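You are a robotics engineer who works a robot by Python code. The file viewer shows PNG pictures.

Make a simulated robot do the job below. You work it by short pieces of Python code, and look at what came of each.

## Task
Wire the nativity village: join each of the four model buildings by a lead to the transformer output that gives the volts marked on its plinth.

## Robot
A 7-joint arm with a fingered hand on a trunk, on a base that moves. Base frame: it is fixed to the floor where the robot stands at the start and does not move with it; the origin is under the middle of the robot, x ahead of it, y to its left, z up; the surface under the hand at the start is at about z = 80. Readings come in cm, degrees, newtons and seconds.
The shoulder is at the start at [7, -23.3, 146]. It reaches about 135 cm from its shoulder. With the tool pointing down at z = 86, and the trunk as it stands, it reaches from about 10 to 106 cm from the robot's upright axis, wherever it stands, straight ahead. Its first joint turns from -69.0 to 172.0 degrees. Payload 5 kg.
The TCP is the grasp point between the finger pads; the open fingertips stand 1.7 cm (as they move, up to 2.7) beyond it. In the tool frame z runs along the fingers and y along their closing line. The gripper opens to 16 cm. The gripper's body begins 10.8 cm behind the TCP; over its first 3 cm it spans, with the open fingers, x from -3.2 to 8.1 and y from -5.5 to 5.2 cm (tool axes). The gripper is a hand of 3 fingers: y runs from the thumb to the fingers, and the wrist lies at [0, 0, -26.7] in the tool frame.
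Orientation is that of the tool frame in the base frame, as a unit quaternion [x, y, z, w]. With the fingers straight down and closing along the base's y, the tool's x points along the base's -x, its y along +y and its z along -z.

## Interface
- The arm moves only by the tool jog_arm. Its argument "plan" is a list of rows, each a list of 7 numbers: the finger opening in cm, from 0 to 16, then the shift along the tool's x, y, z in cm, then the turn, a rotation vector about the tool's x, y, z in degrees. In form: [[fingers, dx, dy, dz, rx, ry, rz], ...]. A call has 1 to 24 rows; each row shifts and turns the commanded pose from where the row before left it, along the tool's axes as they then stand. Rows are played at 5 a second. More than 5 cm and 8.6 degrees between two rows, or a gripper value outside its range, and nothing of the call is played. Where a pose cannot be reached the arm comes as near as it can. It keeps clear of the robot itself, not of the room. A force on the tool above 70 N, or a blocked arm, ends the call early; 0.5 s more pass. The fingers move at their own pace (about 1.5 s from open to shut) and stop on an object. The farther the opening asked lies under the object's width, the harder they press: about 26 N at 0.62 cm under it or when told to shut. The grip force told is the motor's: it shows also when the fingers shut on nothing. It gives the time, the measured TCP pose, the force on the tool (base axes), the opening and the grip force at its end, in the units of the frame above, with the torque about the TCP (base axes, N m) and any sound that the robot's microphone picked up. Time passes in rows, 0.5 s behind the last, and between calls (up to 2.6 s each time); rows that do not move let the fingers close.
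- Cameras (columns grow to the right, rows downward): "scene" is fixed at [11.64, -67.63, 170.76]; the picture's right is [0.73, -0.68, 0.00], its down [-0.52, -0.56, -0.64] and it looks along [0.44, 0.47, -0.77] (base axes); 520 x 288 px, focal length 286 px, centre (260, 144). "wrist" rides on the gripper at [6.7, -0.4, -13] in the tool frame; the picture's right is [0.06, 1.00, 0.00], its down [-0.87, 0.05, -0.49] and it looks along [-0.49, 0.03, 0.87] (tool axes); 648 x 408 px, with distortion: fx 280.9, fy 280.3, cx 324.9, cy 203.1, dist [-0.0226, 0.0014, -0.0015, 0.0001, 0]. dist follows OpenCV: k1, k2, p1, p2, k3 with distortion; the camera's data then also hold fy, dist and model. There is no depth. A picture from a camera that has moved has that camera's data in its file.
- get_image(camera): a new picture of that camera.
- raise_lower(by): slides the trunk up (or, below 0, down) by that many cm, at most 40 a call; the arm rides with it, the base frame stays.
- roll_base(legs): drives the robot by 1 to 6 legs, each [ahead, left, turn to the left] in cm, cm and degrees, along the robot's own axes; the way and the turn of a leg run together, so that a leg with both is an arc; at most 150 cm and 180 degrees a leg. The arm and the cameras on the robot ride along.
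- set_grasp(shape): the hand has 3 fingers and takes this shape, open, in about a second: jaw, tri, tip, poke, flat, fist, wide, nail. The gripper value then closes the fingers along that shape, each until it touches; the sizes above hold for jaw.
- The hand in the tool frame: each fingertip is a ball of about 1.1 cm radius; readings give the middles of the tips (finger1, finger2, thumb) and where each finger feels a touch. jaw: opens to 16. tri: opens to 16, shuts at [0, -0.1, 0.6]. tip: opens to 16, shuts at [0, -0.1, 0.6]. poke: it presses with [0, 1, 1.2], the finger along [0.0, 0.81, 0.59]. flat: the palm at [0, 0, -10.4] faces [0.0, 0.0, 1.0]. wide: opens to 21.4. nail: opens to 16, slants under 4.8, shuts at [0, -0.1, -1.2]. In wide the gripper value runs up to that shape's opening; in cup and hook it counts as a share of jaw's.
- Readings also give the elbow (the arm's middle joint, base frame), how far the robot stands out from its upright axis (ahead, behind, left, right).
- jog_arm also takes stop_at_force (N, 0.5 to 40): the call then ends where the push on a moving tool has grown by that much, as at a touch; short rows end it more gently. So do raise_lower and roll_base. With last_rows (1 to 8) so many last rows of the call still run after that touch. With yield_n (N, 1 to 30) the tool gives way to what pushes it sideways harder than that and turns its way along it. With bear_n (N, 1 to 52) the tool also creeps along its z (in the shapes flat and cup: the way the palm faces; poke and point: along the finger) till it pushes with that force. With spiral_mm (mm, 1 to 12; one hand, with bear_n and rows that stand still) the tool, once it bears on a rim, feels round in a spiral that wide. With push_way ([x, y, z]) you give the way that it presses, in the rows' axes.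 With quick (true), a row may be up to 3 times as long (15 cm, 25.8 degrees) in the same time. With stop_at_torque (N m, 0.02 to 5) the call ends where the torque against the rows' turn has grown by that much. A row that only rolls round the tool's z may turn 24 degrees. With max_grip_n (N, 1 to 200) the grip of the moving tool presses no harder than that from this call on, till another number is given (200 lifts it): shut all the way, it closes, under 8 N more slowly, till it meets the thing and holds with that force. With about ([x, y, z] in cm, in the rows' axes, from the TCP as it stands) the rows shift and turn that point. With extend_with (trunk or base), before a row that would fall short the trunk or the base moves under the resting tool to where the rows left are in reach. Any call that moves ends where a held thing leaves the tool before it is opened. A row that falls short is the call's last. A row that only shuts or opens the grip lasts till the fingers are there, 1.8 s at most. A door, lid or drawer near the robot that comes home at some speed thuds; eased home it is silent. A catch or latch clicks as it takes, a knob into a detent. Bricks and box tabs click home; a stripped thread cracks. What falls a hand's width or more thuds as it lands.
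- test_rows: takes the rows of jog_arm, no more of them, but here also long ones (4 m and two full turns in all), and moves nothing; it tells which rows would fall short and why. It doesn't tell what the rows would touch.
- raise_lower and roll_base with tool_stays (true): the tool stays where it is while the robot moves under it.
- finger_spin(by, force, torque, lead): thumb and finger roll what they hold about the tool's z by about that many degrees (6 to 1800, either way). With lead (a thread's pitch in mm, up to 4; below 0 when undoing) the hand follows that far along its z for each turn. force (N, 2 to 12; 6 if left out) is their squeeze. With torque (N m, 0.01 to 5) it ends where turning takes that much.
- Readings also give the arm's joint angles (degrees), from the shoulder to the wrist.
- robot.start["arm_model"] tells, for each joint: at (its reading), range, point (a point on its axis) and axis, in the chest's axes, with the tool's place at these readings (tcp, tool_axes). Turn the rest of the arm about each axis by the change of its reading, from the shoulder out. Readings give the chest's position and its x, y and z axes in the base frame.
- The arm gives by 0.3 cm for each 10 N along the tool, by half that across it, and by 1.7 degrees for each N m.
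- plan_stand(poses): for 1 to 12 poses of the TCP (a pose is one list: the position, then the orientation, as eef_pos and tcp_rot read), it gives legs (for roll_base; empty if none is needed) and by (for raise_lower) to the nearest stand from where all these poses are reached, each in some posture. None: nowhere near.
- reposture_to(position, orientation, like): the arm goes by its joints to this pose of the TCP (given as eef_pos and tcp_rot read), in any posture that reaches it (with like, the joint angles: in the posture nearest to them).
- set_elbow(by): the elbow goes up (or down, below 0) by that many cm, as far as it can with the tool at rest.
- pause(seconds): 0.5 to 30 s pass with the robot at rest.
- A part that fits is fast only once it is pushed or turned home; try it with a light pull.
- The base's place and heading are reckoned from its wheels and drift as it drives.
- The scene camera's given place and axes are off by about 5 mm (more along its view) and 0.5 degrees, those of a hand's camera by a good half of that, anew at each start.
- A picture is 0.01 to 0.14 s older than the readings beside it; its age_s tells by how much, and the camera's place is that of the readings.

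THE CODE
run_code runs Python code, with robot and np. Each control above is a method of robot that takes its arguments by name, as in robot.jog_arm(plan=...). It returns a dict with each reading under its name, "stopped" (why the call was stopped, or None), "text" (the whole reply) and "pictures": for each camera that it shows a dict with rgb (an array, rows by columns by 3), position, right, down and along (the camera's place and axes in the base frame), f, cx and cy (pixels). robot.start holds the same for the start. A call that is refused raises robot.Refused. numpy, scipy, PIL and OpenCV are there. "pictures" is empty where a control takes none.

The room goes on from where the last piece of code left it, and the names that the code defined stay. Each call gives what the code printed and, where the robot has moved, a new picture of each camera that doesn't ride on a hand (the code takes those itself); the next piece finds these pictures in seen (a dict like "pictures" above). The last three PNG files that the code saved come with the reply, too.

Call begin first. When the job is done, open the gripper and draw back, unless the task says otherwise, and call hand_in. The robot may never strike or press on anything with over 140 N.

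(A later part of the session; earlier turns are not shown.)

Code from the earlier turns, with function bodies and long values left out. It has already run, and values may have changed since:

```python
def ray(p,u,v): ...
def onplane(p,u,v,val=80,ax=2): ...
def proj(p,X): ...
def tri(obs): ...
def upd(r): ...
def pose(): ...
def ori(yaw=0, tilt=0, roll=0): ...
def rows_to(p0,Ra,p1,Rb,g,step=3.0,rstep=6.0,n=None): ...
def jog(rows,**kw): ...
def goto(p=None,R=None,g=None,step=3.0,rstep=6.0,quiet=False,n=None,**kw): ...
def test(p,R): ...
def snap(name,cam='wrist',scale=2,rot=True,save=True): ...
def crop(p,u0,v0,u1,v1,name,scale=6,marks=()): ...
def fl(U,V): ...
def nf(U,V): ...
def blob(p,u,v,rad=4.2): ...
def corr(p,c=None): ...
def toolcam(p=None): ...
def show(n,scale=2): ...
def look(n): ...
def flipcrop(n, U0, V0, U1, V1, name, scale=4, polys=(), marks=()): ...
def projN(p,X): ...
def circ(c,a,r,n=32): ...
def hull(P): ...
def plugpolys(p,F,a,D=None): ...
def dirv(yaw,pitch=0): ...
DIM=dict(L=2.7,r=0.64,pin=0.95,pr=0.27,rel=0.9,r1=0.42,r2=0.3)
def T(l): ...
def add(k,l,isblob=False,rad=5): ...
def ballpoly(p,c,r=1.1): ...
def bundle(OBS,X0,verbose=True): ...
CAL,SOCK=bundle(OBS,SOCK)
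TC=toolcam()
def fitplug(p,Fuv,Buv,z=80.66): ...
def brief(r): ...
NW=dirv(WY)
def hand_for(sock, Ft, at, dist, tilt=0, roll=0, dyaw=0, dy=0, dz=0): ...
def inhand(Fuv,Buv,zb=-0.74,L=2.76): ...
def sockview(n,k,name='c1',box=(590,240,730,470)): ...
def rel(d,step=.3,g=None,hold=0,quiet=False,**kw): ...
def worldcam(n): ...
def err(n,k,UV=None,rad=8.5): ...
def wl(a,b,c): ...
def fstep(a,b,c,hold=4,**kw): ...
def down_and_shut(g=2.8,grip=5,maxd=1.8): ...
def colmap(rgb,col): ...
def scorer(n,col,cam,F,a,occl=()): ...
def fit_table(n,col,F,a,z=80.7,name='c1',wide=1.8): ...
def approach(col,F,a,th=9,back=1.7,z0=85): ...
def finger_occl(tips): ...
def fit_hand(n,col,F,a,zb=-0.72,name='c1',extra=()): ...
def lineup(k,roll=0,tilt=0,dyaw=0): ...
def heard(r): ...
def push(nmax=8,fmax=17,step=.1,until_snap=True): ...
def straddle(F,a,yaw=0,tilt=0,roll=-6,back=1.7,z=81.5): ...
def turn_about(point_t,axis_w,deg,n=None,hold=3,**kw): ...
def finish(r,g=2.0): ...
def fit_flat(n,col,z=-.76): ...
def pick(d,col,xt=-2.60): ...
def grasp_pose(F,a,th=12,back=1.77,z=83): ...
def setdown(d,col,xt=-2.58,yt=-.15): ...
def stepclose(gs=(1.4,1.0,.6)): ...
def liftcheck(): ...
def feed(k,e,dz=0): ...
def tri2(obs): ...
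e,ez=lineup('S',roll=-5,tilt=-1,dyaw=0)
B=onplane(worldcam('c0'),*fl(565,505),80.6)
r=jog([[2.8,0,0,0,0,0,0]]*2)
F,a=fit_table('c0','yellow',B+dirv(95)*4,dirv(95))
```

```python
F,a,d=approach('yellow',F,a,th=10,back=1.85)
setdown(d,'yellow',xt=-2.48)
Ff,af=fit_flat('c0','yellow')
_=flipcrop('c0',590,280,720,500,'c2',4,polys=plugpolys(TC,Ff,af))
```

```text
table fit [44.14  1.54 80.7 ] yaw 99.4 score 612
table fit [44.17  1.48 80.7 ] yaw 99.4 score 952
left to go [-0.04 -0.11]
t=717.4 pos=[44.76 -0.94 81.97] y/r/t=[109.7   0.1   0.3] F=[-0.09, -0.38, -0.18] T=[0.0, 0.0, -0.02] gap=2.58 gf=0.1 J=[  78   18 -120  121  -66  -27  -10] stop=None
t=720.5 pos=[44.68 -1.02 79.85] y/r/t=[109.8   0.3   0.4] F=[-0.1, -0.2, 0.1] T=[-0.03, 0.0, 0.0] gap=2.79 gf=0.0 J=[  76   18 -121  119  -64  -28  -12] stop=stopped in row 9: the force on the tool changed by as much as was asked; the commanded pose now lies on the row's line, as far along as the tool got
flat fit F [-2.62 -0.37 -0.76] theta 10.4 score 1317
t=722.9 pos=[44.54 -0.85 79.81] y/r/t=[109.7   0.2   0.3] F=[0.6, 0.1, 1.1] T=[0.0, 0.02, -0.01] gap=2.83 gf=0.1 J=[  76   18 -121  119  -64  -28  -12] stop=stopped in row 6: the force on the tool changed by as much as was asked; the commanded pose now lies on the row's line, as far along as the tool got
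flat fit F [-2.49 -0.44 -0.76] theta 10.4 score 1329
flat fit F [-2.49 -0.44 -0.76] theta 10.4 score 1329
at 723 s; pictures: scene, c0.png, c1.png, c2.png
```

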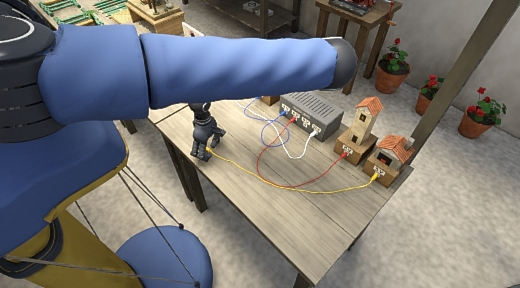

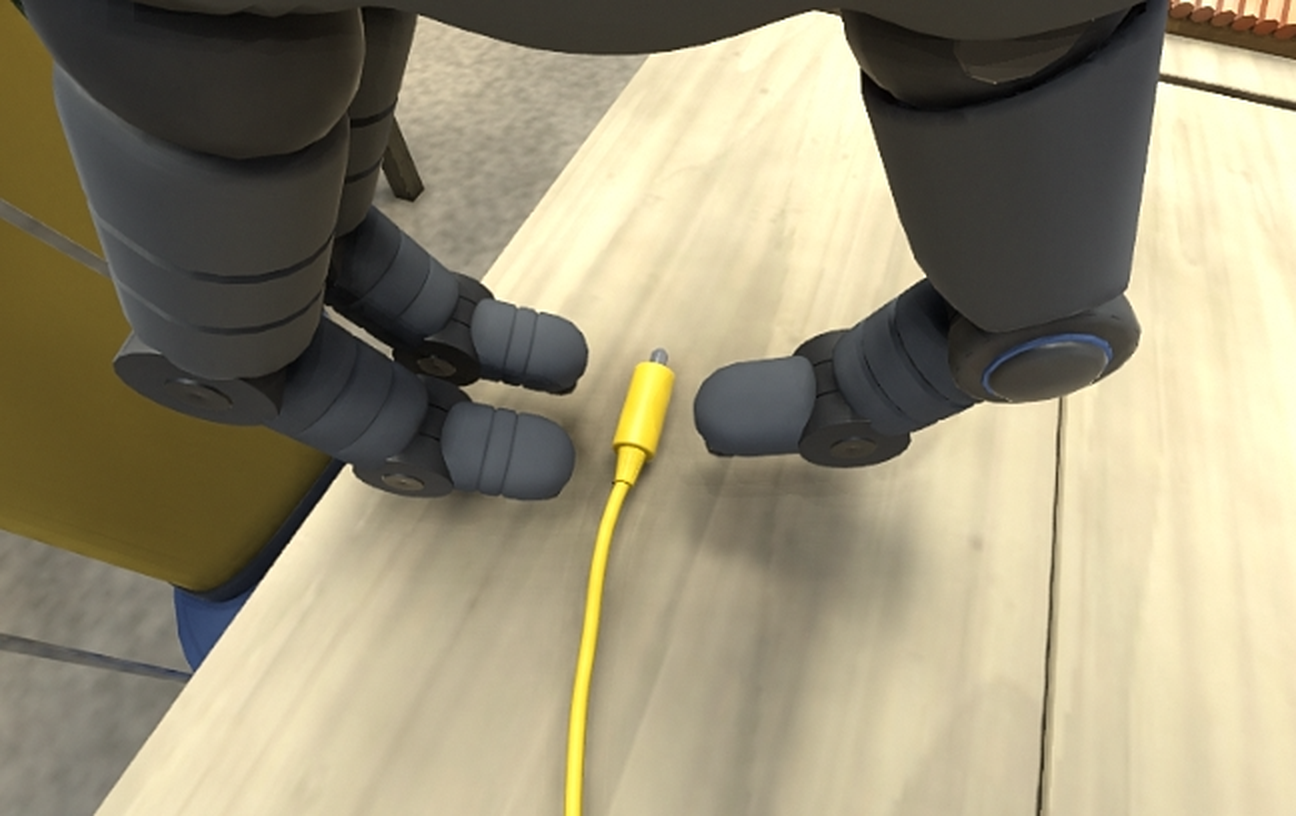

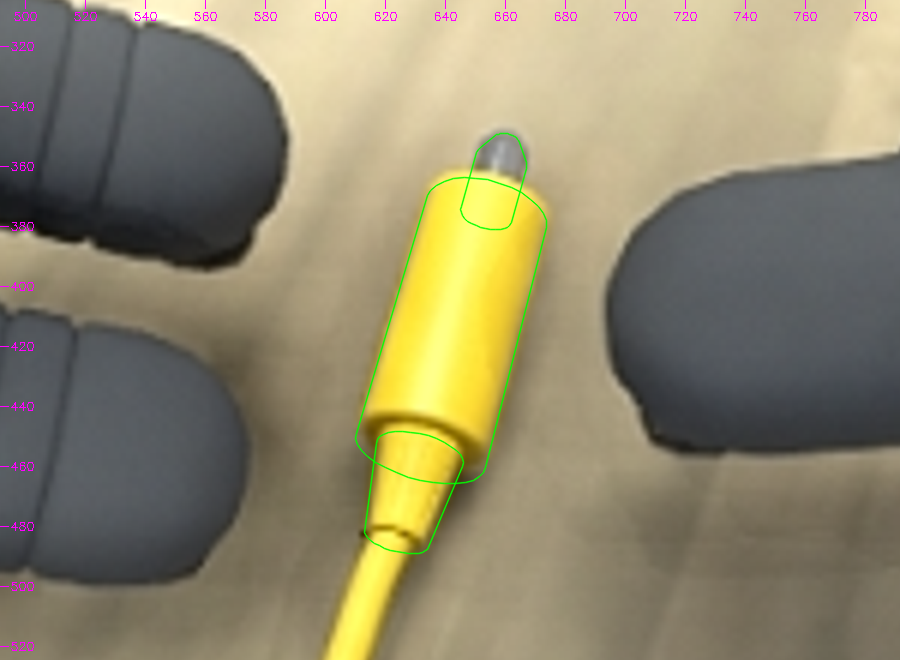

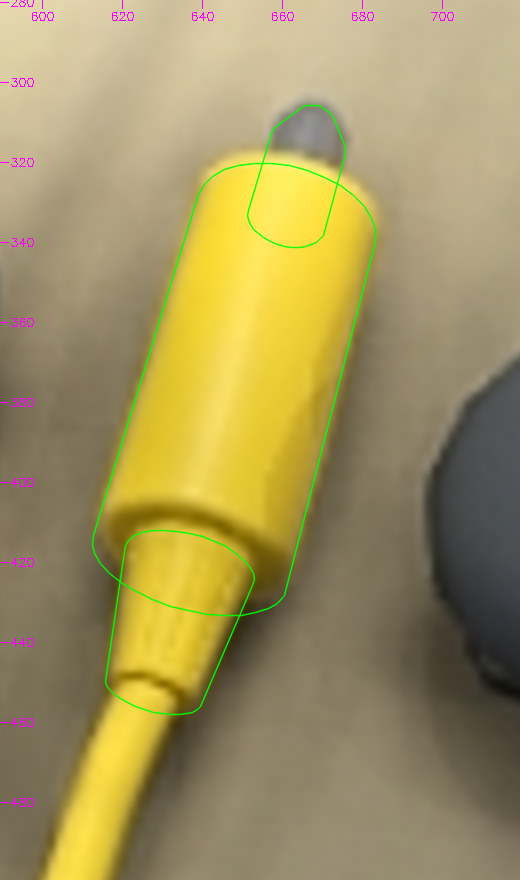

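```python
stepclose()
```

```text
t=723.9 pos=[44.54 -0.85 79.78] y/r/t=[109.7   0.2   0.3] F=[-0.13, 0.16, 2.8] T=[-0.05, 0.03, 0.04] gap=2.86 gf=0.1 J=[  76   18 -121  119  -64  -28  -12] stop=None
   extra {'touch': [[1.82, 1.85, -0.19], [-1.11, 1.76, -0.07], [0.02, -2.71, -0.24]]}
1.4 1.49 4.9 [[1.59, 1.64, -1.3], [-1.51, 1.54, -1.22], [0.03, -1.91, -1.49]] [[1.59, 1.62, -0.2], None, None]
1.0 1.01 3.1 [[1.57, 1.49, -1.36], [-1.49, 1.53, -1.17], [0.03, -1.5, -1.32]] [[1.47, 1.56, -0.24], [-1.47, 0.99, -0.59], [-0.06, -1.01, -0.55]]
0.6 0.82 4.6 [[1.54, 1.37, -1.14], [-1.52, 1.36, -1.26], [0.03, -1.5, -1.32]] [[1.46, 1.35, -0.31], [-1.42, 0.98, -0.56], [-0.04, -0.54, -1.01]]
at 728 s; pictures: scene, c1.png
```

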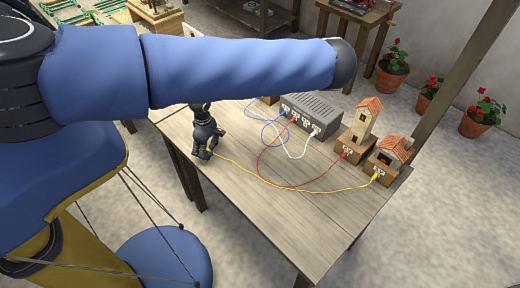

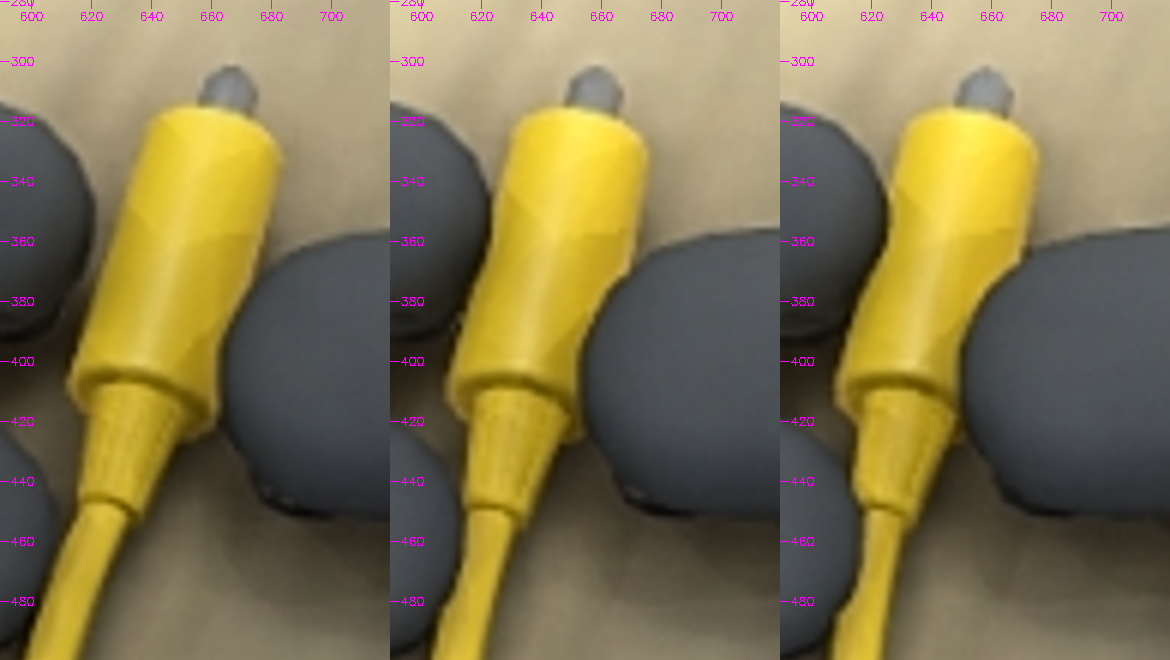

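```python
liftcheck()
```

```text
t=729.4 pos=[44.56 -1.04 79.8 ] y/r/t=[109.8   0.4   0.3] F=[-0.91, 0.17, 2.52] T=[-0.04, 0.04, 0.0] gap=0.82 gf=5.0 J=[  76   18 -121  119  -64  -28  -12] stop=None
   extra {'touch': [[1.47, 1.26, -0.27], [-1.39, 0.81, -0.7], [-0.07, -0.51, -0.97]]}
[[1.54, 1.37, -1.14], [-1.52, 1.36, -1.26], [0.03, -1.5, -1.32]]
t=730.3 pos=[44.48 -0.86 80.69] y/r/t=[109.8   0.2   0.4] F=[0.12, -0.13, -0.14] T=[0.0, -0.02, -0.03] gap=0.81 gf=5.3 J=[  76   18 -120  120  -65  -28  -11] stop=None
   extra {'touch': [None, [-1.37, 0.54, -1.04], [-0.13, -0.61, -1.06]]}
t=731.6 pos=[44.49 -0.87 80.69] y/r/t=[109.8   0.1   0.3] F=[0.15, -0.44, -0.12] T=[0.02, -0.04, 0.03] gap=0.58 gf=12.4 J=[  76   18 -120  120  -65  -28  -11] stop=None
   extra {'touch': [[0.96, 0.61, -0.92], [-1.44, 0.57, -0.96], [-0.15, -0.51, -1.07]]}
[[1.51, 1.35, -1.2], [-1.52, 1.36, -1.26], [0.0, -1.34, -1.38]]
at 732 s; pictures: scene, c0.png, c1.png
```

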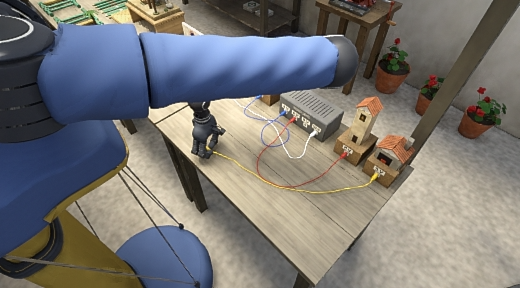

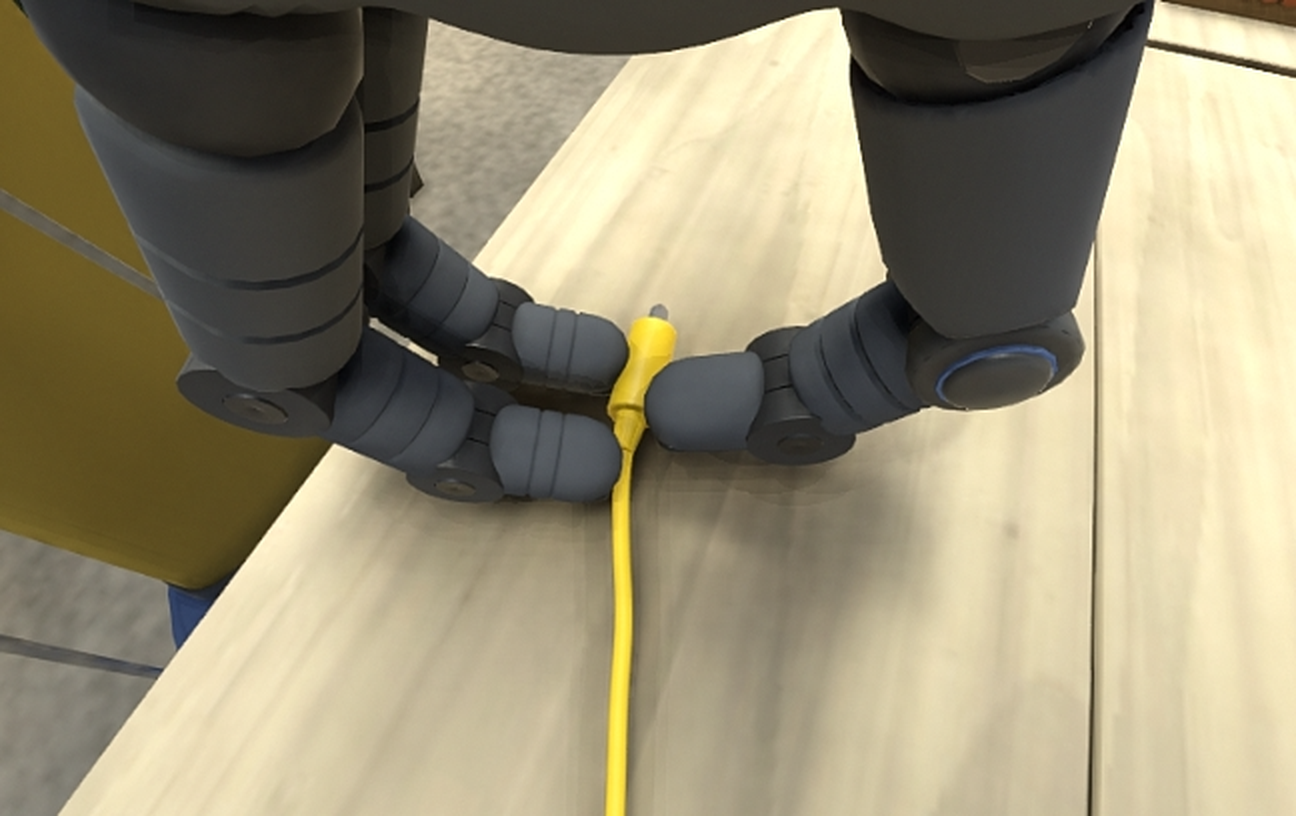

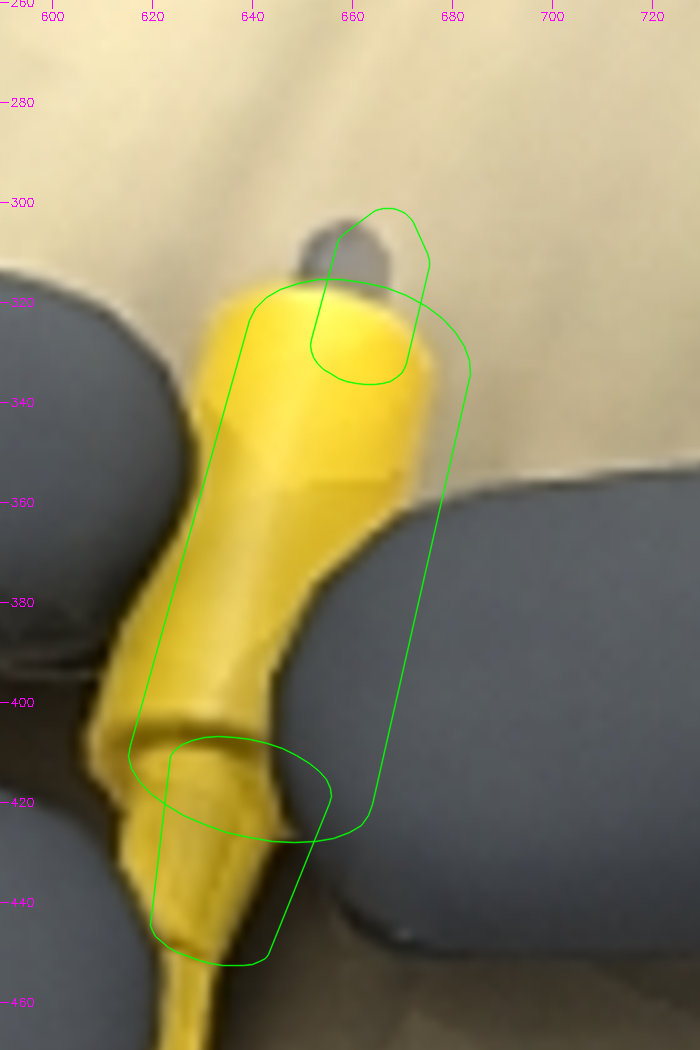

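```python
Ft,at=inhand((653,331),(631,415),-0.8)
goto([45.5,-2.5,84.5],ori(104,0,0),g=0,step=.8,rstep=4)
goto([52,-5,86.5],ori(62,0,0),g=0,step=1,rstep=4)
goto([61,-14,86.5],ori(22,0,0),g=0,step=1,rstep=4)
goto([68,-19.6,86.5],ori(10,0,0),g=0,step=1,rstep=4)
look('c0')
_=flipcrop('c0',590,260,730,470,'c1',5,polys=plugpolys(TC,Ft,at))
```

```text
inhand F [-2.64 -0.22 -0.74] theta 8.8 nose down 1.3
t=733.3 pos=[45.61 -2.45 84.36] y/r/t=[103.8  -0.1  -0.3] F=[0.2, 0.3, -0.5] T=[0.02, -0.01, 0.01] gap=0.58 gf=8.4 J=[  79   20 -118  123  -68  -26   -3] stop=None
   extra {'touch': [[1.02, 0.64, -0.89], [-1.36, 0.64, -1.0], [-0.05, -0.47, -1.12]]}
t=736.0 pos=[51.78 -5.06 86.62] y/r/t=[62.   0.4  0.2] F=[0.4, -0.3, -0.2] T=[-0.01, -0.05, -0.01] gap=0.58 gf=8.4 J=[  81   26 -113  120  -70  -21   30] stop=None
   extra {'touch': [[0.99, 0.63, -0.95], [-1.4, 0.59, -0.95], [-0.16, -0.56, -1.09]]}
t=739.0 pos=[ 61.17 -14.16  86.49] y/r/t=[22.4 -0.2 -0. ] F=[-0.5, 0.3, 0.1] T=[0.0, -0.01, 0.02] gap=0.58 gf=8.2 J=[  80   35 -109  112  -70  -17   53] stop=None
   extra {'touch': [[1.04, 0.51, -0.89], [-1.37, 0.52, -0.95], [-0.17, -0.48, -1.1]]}
t=741.1 pos=[ 67.91 -19.54  86.52] y/r/t=[9.9 0.2 0. ] F=[0.4, 0.5, 0.4] T=[0.02, 0.01, 0.0] gap=0.58 gf=8.2 J=[  80   39 -107  105  -69  -14   55] stop=None
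   extra {'touch': [[1.02, 0.64, -0.9], [-1.42, 0.47, -0.91], [-0.04, -0.53, -1.13]]}
at 741 s; pictures: scene, c0.png, c1.png
```

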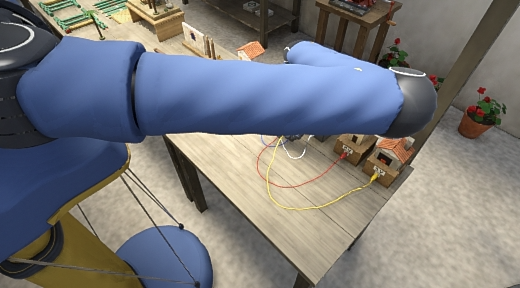

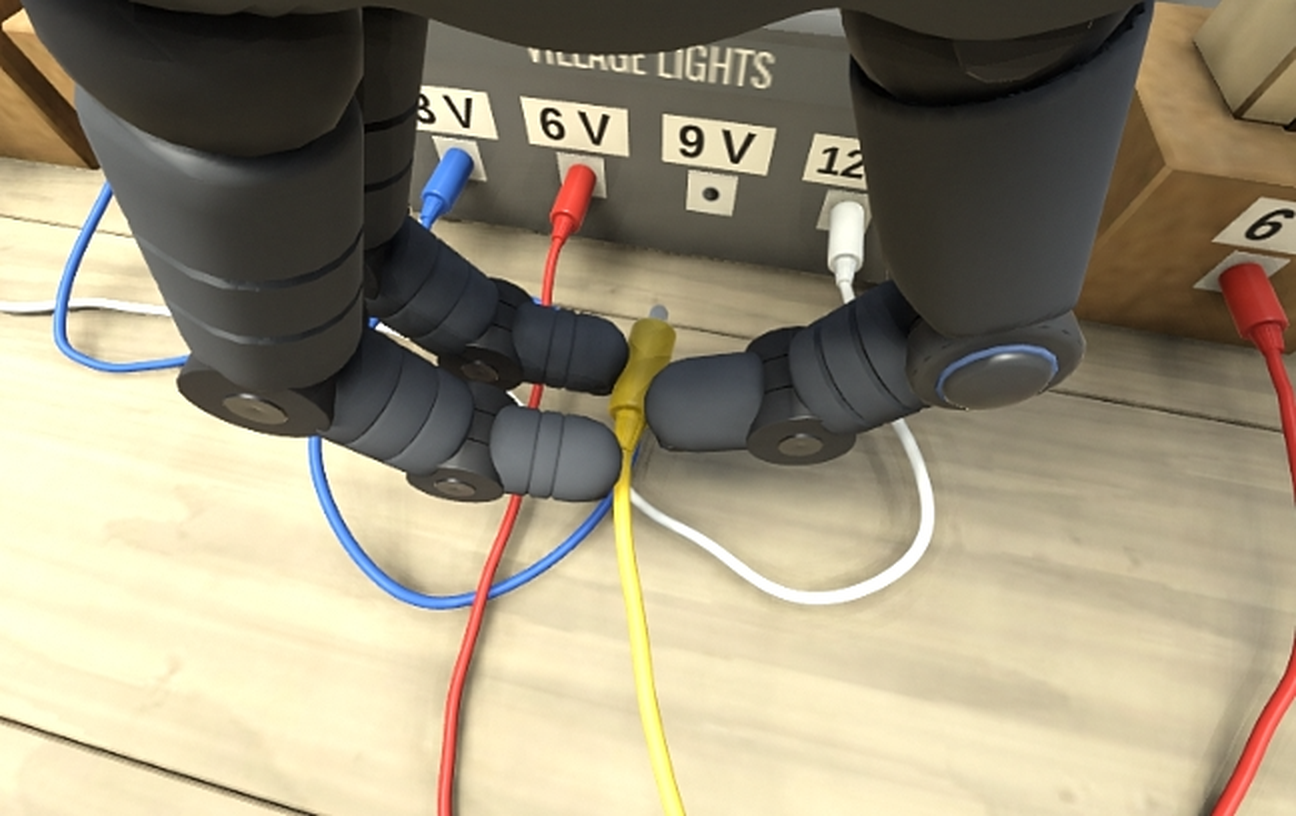

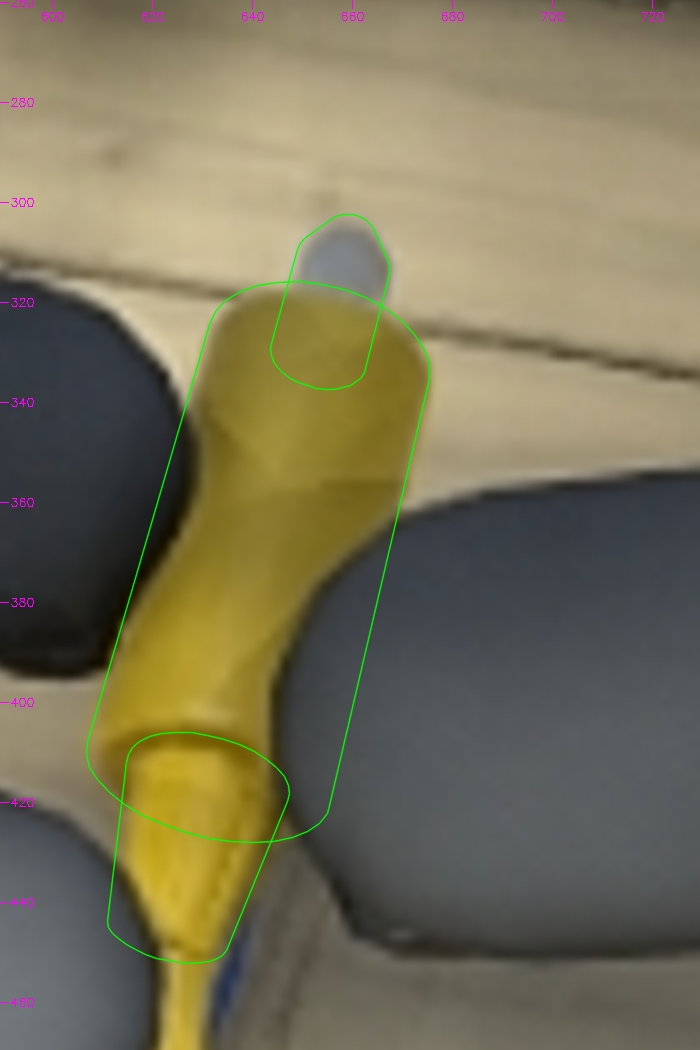

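```python
K={}
for nm,(U,V),x,xc in (('f1d',(455,487),2.5,1.5),('f2d',(477,370),-.5,-1.5),('thd',(800,444),1.05,0),('f1m',(253,408),2.75,1.5),('thm',(995,378),1.35,0)):
    P=onplane(TC,*fl(U,V),x,0); P[0]=xc; K[nm]=P; print(nm,P)
K['f2m']=K['f1m']*[-1,1,1]
print('radius',np.linalg.norm(onplane(TC,*fl(800,444),1.05,0)-onplane(TC,*fl(852,440),1.05,0)))
def seg(a,b,n=20): return a+np.linspace(0,1,n)[:,None]*(b-a)
for roll in (-2,0,2,3,4,6):
    p1,R1=hand_for(SOCK['T9'],Ft,at,-DIM['pin'],tilt=-1,roll=roll)
    out=[]
    for f,k in (('f2','T6'),('f1','T6'),('th','T12')):
        A=p1+R1.apply(seg(K[f+'d'],K[f+'m'])); Bp=seg(SOCK[k],SOCK[k]-NW*2.8)
        out.append(round(float(np.linalg.norm(A[:,None]-Bp[None],axis=2).min()),2))
    print(roll,out)
print(DIM)
```

```text
f1d [ 1.5   3.95 -1.47]
f2d [-1.5   4.03 -1.66]
thd [ 0.   -3.78 -1.56]
f1m [ 1.5   6.14 -5.27]
thm [ 0.   -6.29 -5.06]
radius 1.1356921045146082
-2 [1.74, 2.87, 1.97]
0 [1.84, 2.93, 1.86]
2 [1.95, 3.0, 1.74]
3 [2.0, 3.02, 1.69]
4 [2.06, 3.05, 1.63]
6 [2.17, 3.12, 1.5]
{'L': 2.76, 'r': 0.63, 'pin': 0.95, 'pr': 0.27, 'rel': 0.9, 'r1': 0.42, 'r2': 0.3}
at 741 s; pictures: none, as the robot has not moved
```

```python
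p1,R1=hand_for(SOCK['T9'],Ft,at,4.5,tilt=0,roll=1)
goto(p1+[0,0,.8],R1,g=0,step=.7,rstep=4,stop_at_force=4)
r=jog([[0]*7]*8,max_grip_n=17); brief(r)
look('c0'); _=sockview('c0','T9',box=(590,220,730,470))
```

```text
t=743.8 pos=[ 72.75 -19.95  83.82] y/r/t=[9.4 0.6 1.4] F=[-1.1, 0.3, -0.4] T=[0.0, -0.01, 0.0] gap=0.58 gf=8.2 J=[  78   37 -106   97  -66  -13   49] stop=None
   extra {'touch': [[0.94, 0.64, -0.89], [-1.49, 0.47, -1.04], [-0.08, -0.5, -1.09]]}
t=745.4 pos=[ 72.72 -19.96  83.84] y/r/t=[9.4 0.6 1.5] F=[-0.41, 0.21, -0.13] T=[-0.01, -0.02, -0.01] gap=0.46 gf=11.8 J=[  78   38 -106   97  -66  -13   49] stop=None
   extra {'touch': [[1.01, 0.6, -0.91], [-1.36, 0.46, -1.02], [-0.06, -0.49, -1.05]]}
at 745 s; pictures: scene, c0.png, c1.png
```

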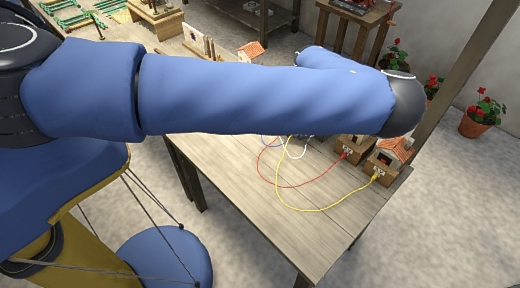

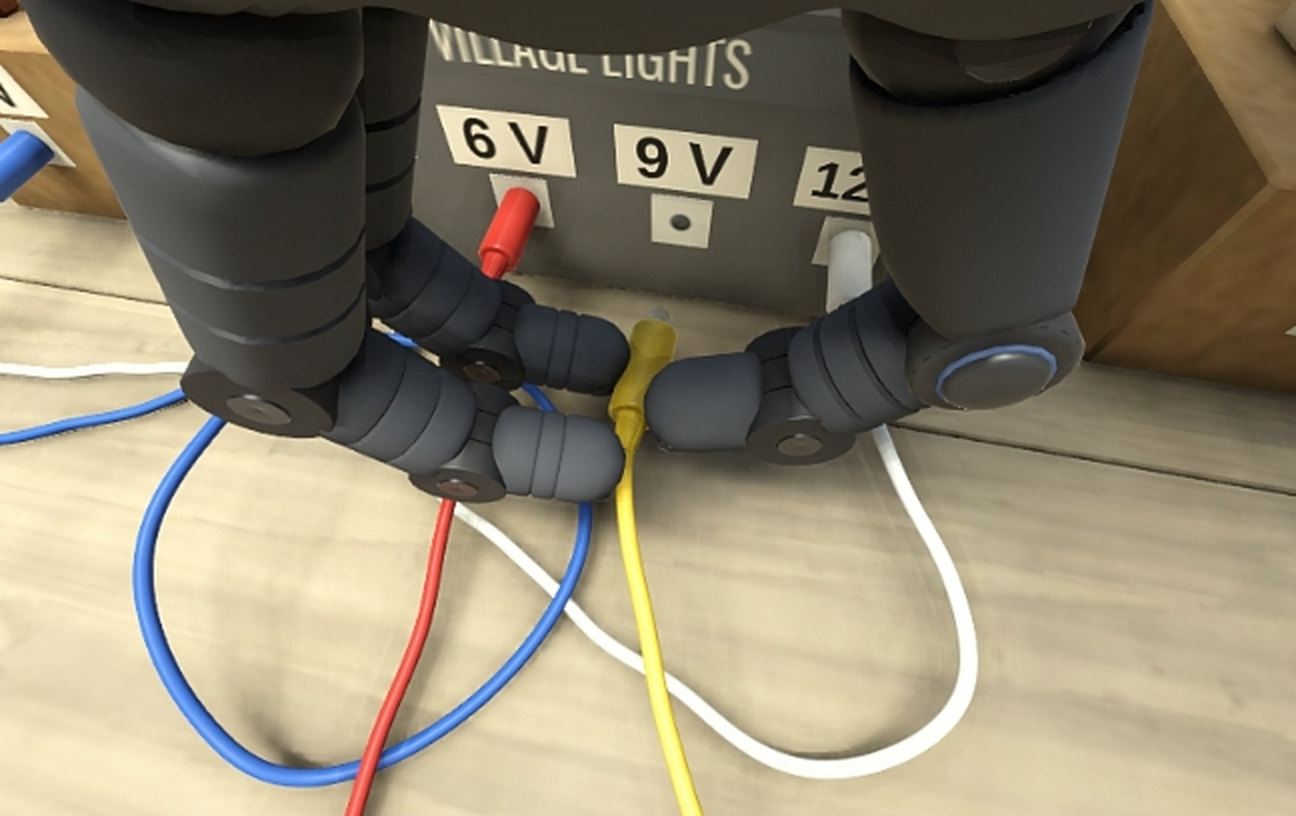

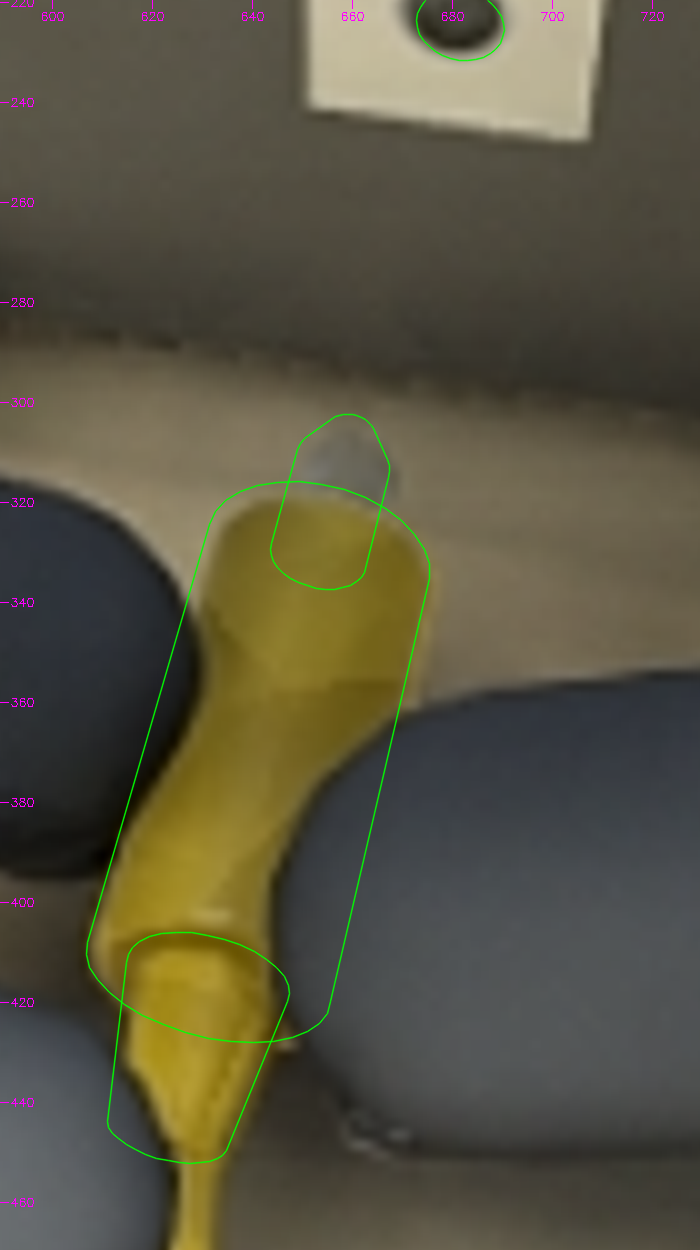

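```python
Ft,at=inhand((654.5,333.5),(632,416),-0.8)
e,ez=lineup('T9',roll=1,tilt=-1,dyaw=0)
```

```text
inhand F [-2.61 -0.26 -0.67] theta 9.2 nose down 2.8
t=747.6 pos=[ 76.13 -19.68  83.1 ] y/r/t=[9.9 0.8 1.9] F=[-0.2, -0.6, -0.6] T=[0.01, -0.01, -0.03] gap=0.46 gf=11.6 J=[  78   36 -106   92  -66  -12   46] stop=None
   extra {'touch': [[1.01, 0.57, -0.95], [-1.36, 0.5, -1.02], [-0.04, -0.52, -1.0]]}
hole px 673.4 280.9 hole [ 80.77 -19.62  83.89] tip->hole (in,left,up) [ 1.11 -0.14  0.03] axis [1.0, 0.013, -0.017]
ez by pose -0.01
t=749.3 pos=[ 76.56 -19.82  83.13] y/r/t=[9.9 0.8 1.9] F=[-0.33, 0.27, 0.02] T=[0.01, -0.03, 0.01] gap=0.46 gf=12.0 J=[  78   35 -106   92  -66  -12   45] stop=None
   extra {'touch': [[0.95, 0.64, -0.95], [-1.34, 0.52, -1.05], [-0.1, -0.48, -1.01]]}
hole px 665.1 293.6 hole [ 80.77 -19.6   83.78] tip->hole (in,left,up) [ 0.67  0.02 -0.08] axis [1.0, 0.013, -0.017]
ez by pose -0.02
at 749 s; pictures: scene, c0.png, c1.png
```

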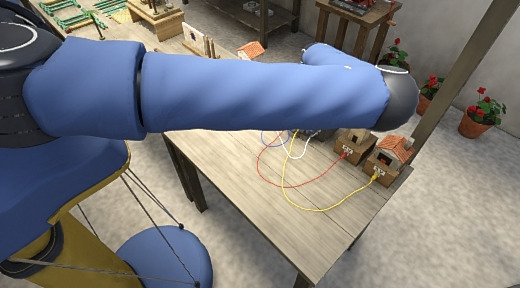

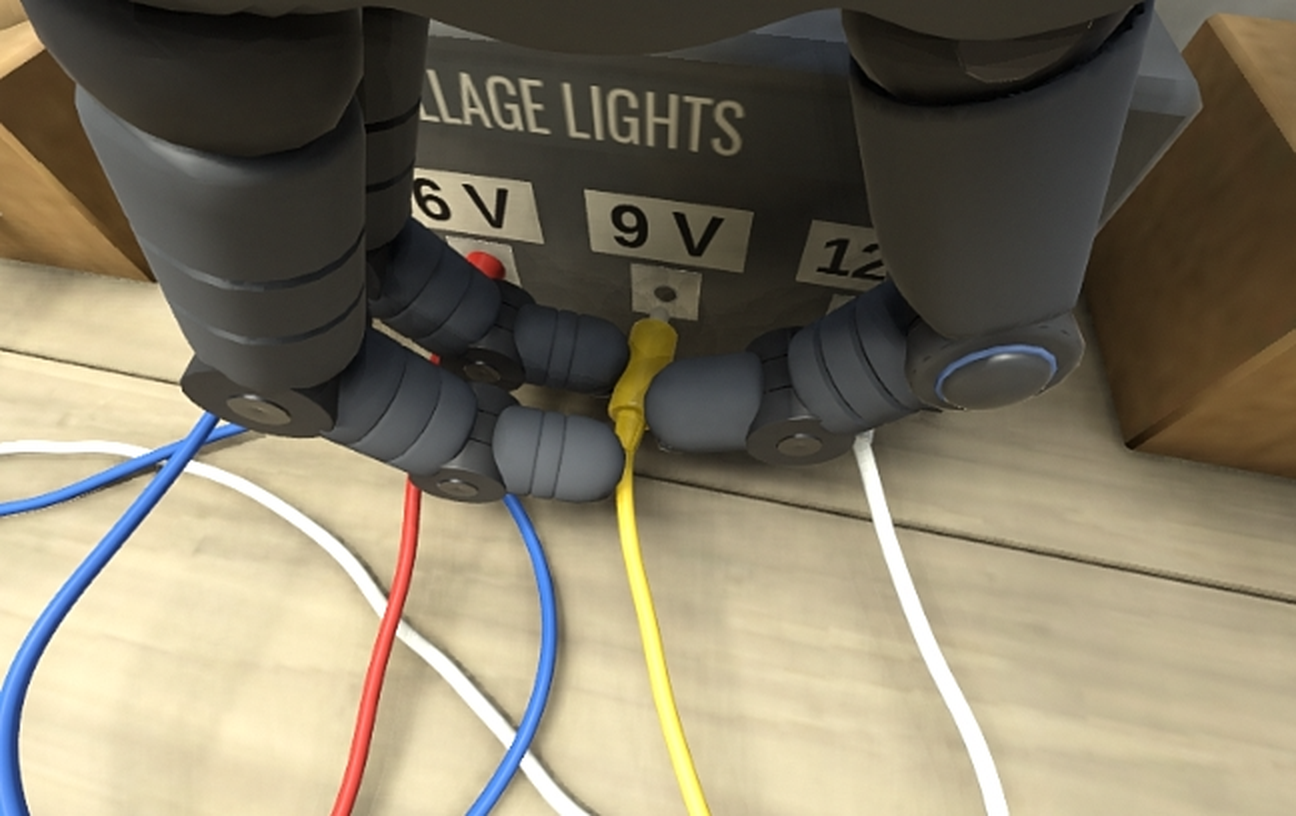

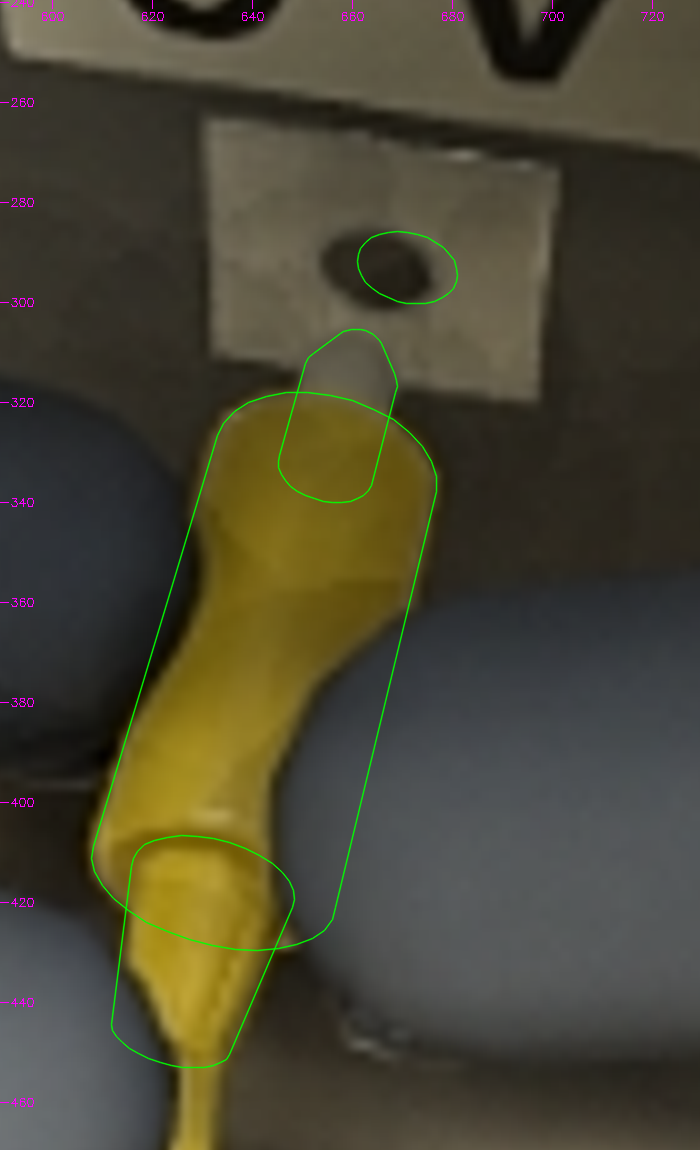

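```python
r,sn=feed('T9',e,dz=-0.01)
```

```text
t=750.2 pos=[ 77.01 -19.8   83.07] y/r/t=[9.9 0.8 1.9] F=[-0.17, 0.18, 0.35] T=[0.03, 0.0, 0.02] gap=0.46 gf=12.1 J=[  78   35 -106   91  -66  -11   45] stop=None
   extra {'touch': [[0.98, 0.57, -0.96], [-1.46, 0.55, -1.03], [-0.13, -0.55, -1.09]]}
step (0.1, 0.0, 0.0) pos=[ 77.13 -19.7   83.09] F=[-0.33, -0.13, -0.21] T=[0.0, 0.0, 0.0] gap=0.46 gf=11.8  
step (0.1, 0.0, 0.0) pos=[ 77.15 -19.72  83.13] F=[-0.3, -0.02, 0.21] T=[0.01, 0.0, 0.02] gap=0.46 gf=11.8  
step (0.1, 0.0, 0.0) pos=[ 77.32 -19.67  83.16] F=[-1.49, -0.24, 0.08] T=[0.0, 0.01, 0.03] gap=0.46 gf=12.3  
step (0.1, 0.0, 0.0) pos=[ 77.37 -19.84  83.17] F=[-3.07, -0.04, -0.33] T=[0.06, -0.04, 0.04] gap=0.4 gf=17.2  
step (0.1, 0.0, 0.0) pos=[ 77.38 -19.84  83.17] F=[-2.82, 0.09, -0.11] T=[-0.01, -0.02, 0.02] gap=0.4 gf=17.0  
step (0.1, 0.0, 0.0) pos=[ 77.43 -19.75  83.04] F=[-4.54, 0.44, 0.01] T=[-0.01, -0.08, 0.03] gap=0.39 gf=17.1  
step (0.1, 0.018, 0.0) pos=[ 77.48 -19.76  83.05] F=[-5.16, 0.44, -0.26] T=[-0.02, -0.05, 0.04] gap=0.39 gf=17.0  
step (0.1, 0.0, 0.0) pos=[ 77.55 -19.82  83.23] F=[-7.21, -0.3, -0.32] T=[0.01, -0.05, -0.02] gap=0.35 gf=17.0  
step (0.1, 0.0, 0.0) pos=[ 77.64 -19.75  83.14] F=[-8.52, -0.12, -0.16] T=[0.02, -0.06, 0.05] gap=0.35 gf=16.9  
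step (0.1, 0.0, 0.0) pos=[ 77.65 -19.75  83.14] F=[-8.54, -0.39, 0.05] T=[0.01, -0.07, 0.02] gap=0.35 gf=17.2  
step (0.1, 0.0, 0.0) pos=[ 77.61 -19.78  83.11] F=[-10.16, -0.39, 0.24] T=[0.05, -0.11, 0.0] gap=0.35 gf=16.9  
step (0.1, 0.0, 0.0) pos=[ 77.84 -19.81  83.26] F=[-8.95, -0.43, 0.42] T=[-0.01, -0.05, -0.04] gap=0.35 gf=16.8  
step (0.1, 0.0, 0.0) pos=[ 77.92 -19.74  83.19] F=[-9.09, -0.64, 0.3] T=[0.01, -0.07, -0.01] gap=0.36 gf=16.6  
step (0.1, -0.018, 0.0) pos=[ 78.08 -19.82  83.14] F=[-8.44, 0.37, 0.3] T=[0.01, -0.08, 0.04] gap=0.36 gf=17.0  ['heard: snap']
True
at 766 s; pictures: scene, c0.png, c1.png
```

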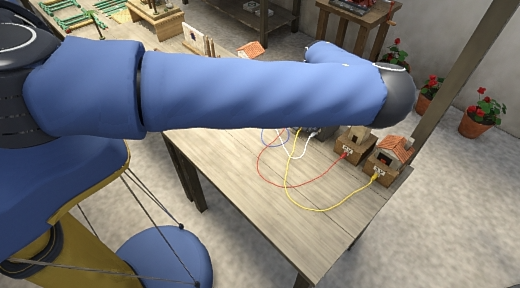

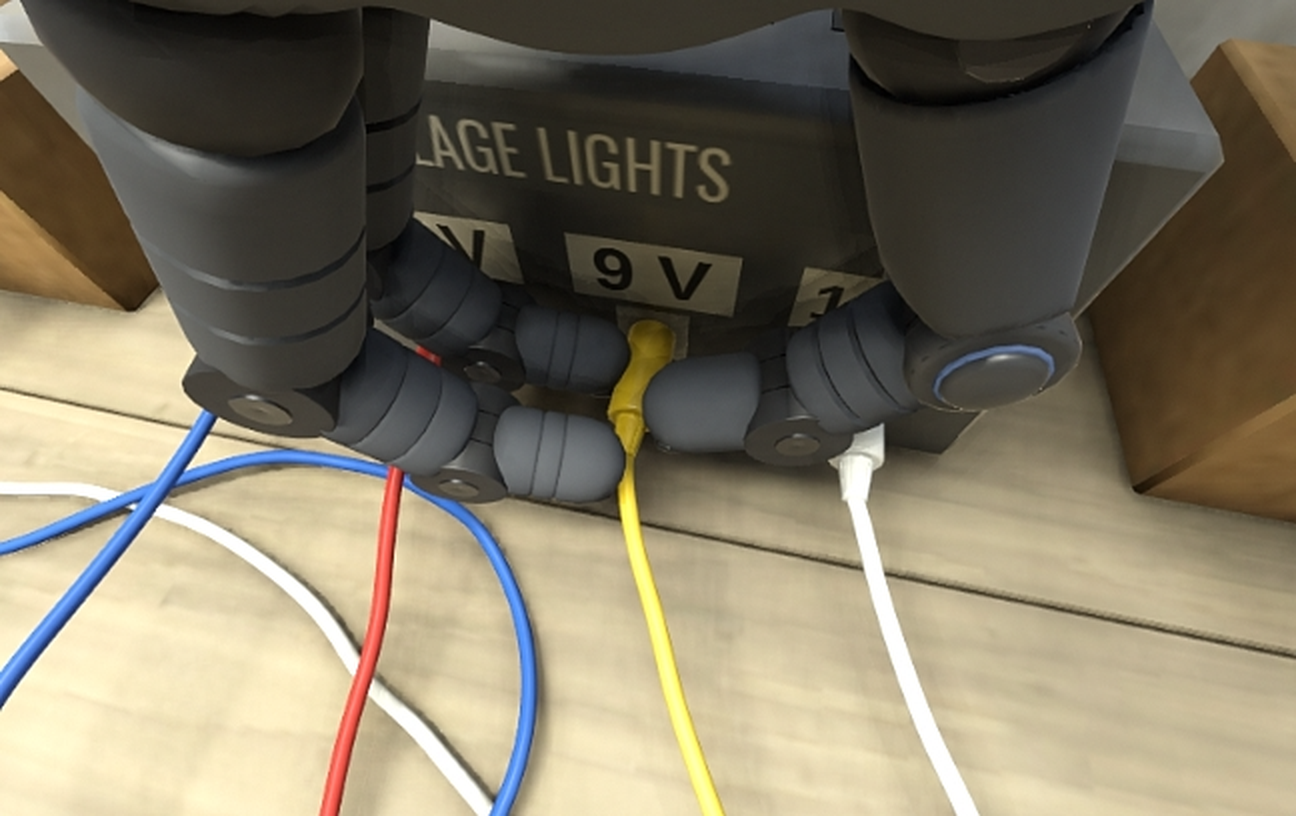

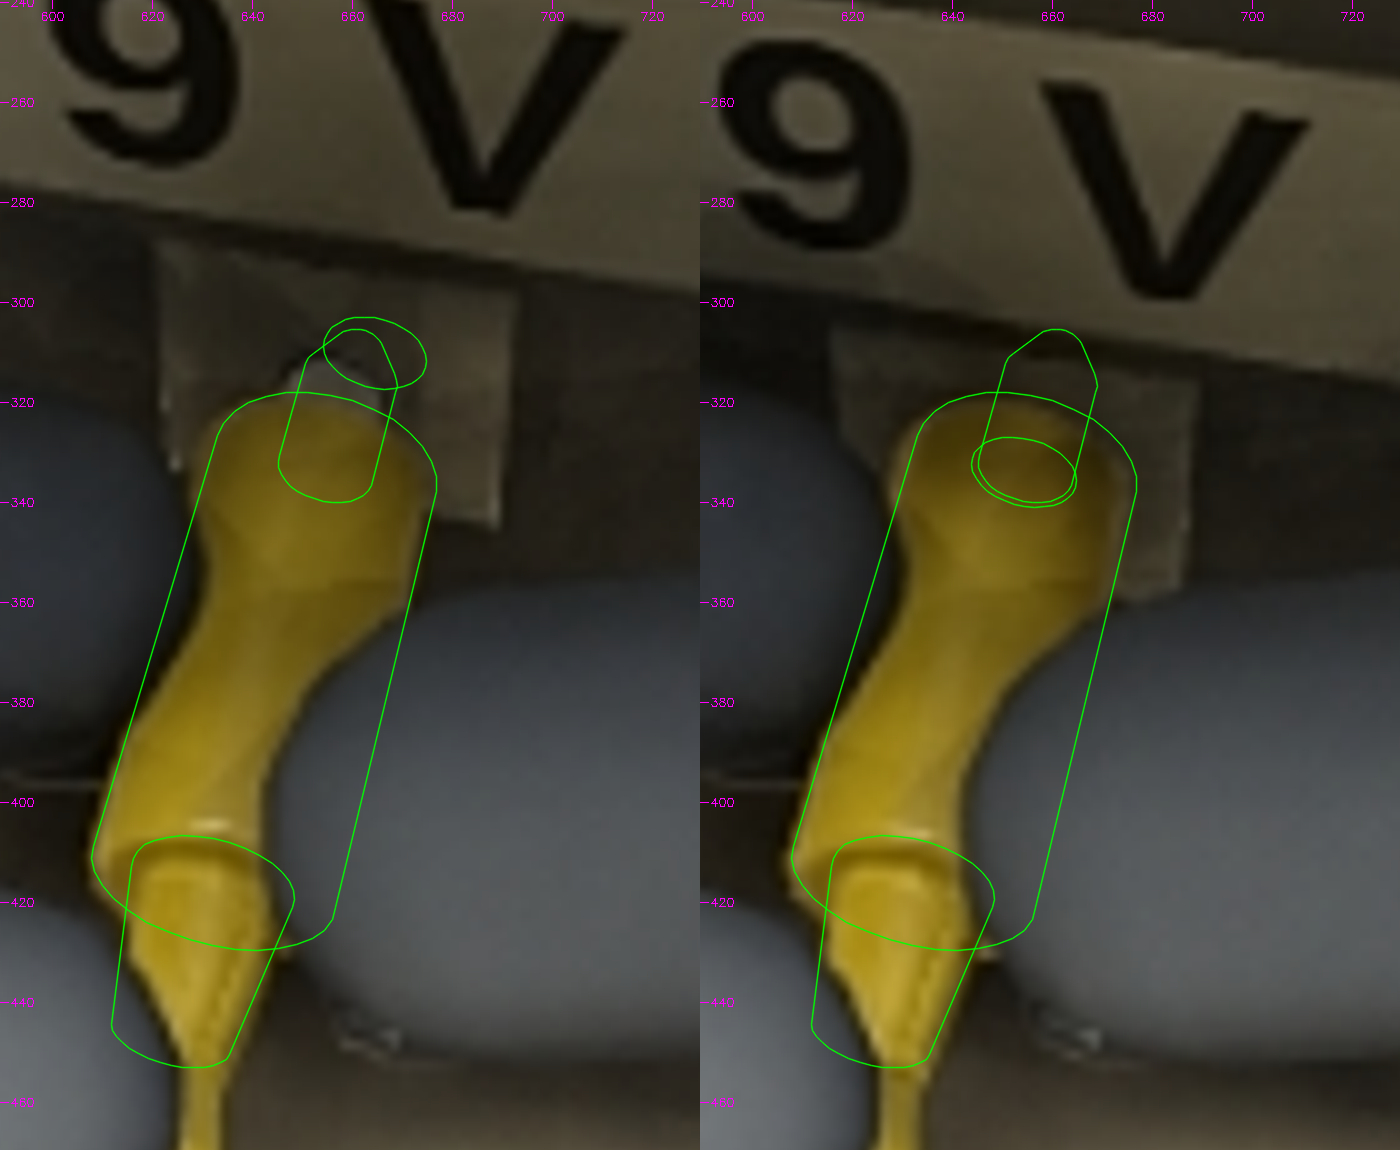

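```python
for i in range(3):
    r=fstep(.1,0,0)
    if -np.array(r['mean force'])@NW>15: break
f=-np.array(r['mean force'])@NW
r=fstep(float(round(-(f-3)/27,2)),0,0)
for i in range(6):
    if np.array(r['mean force'])@NW>2.2: break
    r=fstep(-.08,0,0)
f=np.array(r['mean force'])@NW
r=fstep(float(round(min(f/30,.15),2)),0,0)
r=jog([[1.1,0,0,0,0,0,0]]*4); brief(r); print(r['fingertips'])
look('c0')
```

```text
step (0.1, 0, 0) pos=[ 78.09 -19.82  83.15] F=[-9.55, 0.3, 0.46] T=[0.0, -0.1, 0.01] gap=0.36 gf=16.6  
step (0.1, 0, 0) pos=[ 78.12 -19.83  83.15] F=[-13.1, 0.63, 0.79] T=[0.0, -0.1, 0.01] gap=0.36 gf=16.8  
step (0.1, 0, 0) pos=[ 78.21 -19.87  83.28] F=[-16.7, 1.59, 3.12] T=[0.02, -0.16, -0.01] gap=0.36 gf=17.0  
step (-0.51, 0, 0) pos=[ 78.16 -19.83  83.3 ] F=[-4.19, -0.36, 1.42] T=[-0.02, -0.04, -0.01] gap=0.33 gf=16.8  
step (-0.08, 0, 0) pos=[ 78.1  -19.77  83.29] F=[-1.92, 0.48, 0.05] T=[-0.05, -0.02, 0.01] gap=0.35 gf=16.6  
step (-0.08, 0, 0) pos=[ 78.08 -19.81  83.27] F=[0.47, 1.86, 1.3] T=[-0.01, -0.01, 0.03] gap=0.35 gf=17.1  
step (-0.08, 0, 0) pos=[ 78.06 -19.82  83.31] F=[3.5, 1.67, -0.18] T=[0.03, 0.02, 0.06] gap=0.34 gf=17.1  
step (0.12, 0, 0) pos=[ 78.07 -19.82  83.27] F=[-0.28, 1.06, 0.97] T=[0.0, -0.07, 0.05] gap=0.35 gf=17.7  
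t=777.7 pos=[ 78.08 -19.77  83.28] y/r/t=[9.9 0.4 1.8] F=[-0.78, 1.74, 1.05] T=[-0.13, -0.02, -0.02] gap=1.15 gf=0.1 J=[  78   35 -105   89  -66  -11   44] stop=None
   extra {'touch': [None, None, [0.1, -5.1, -1.02]]}
[[1.53, 1.67, -1.11], [-1.5, 1.62, -1.2], [-0.02, -1.71, -1.4]]
at 778 s; pictures: scene, c0.png
```

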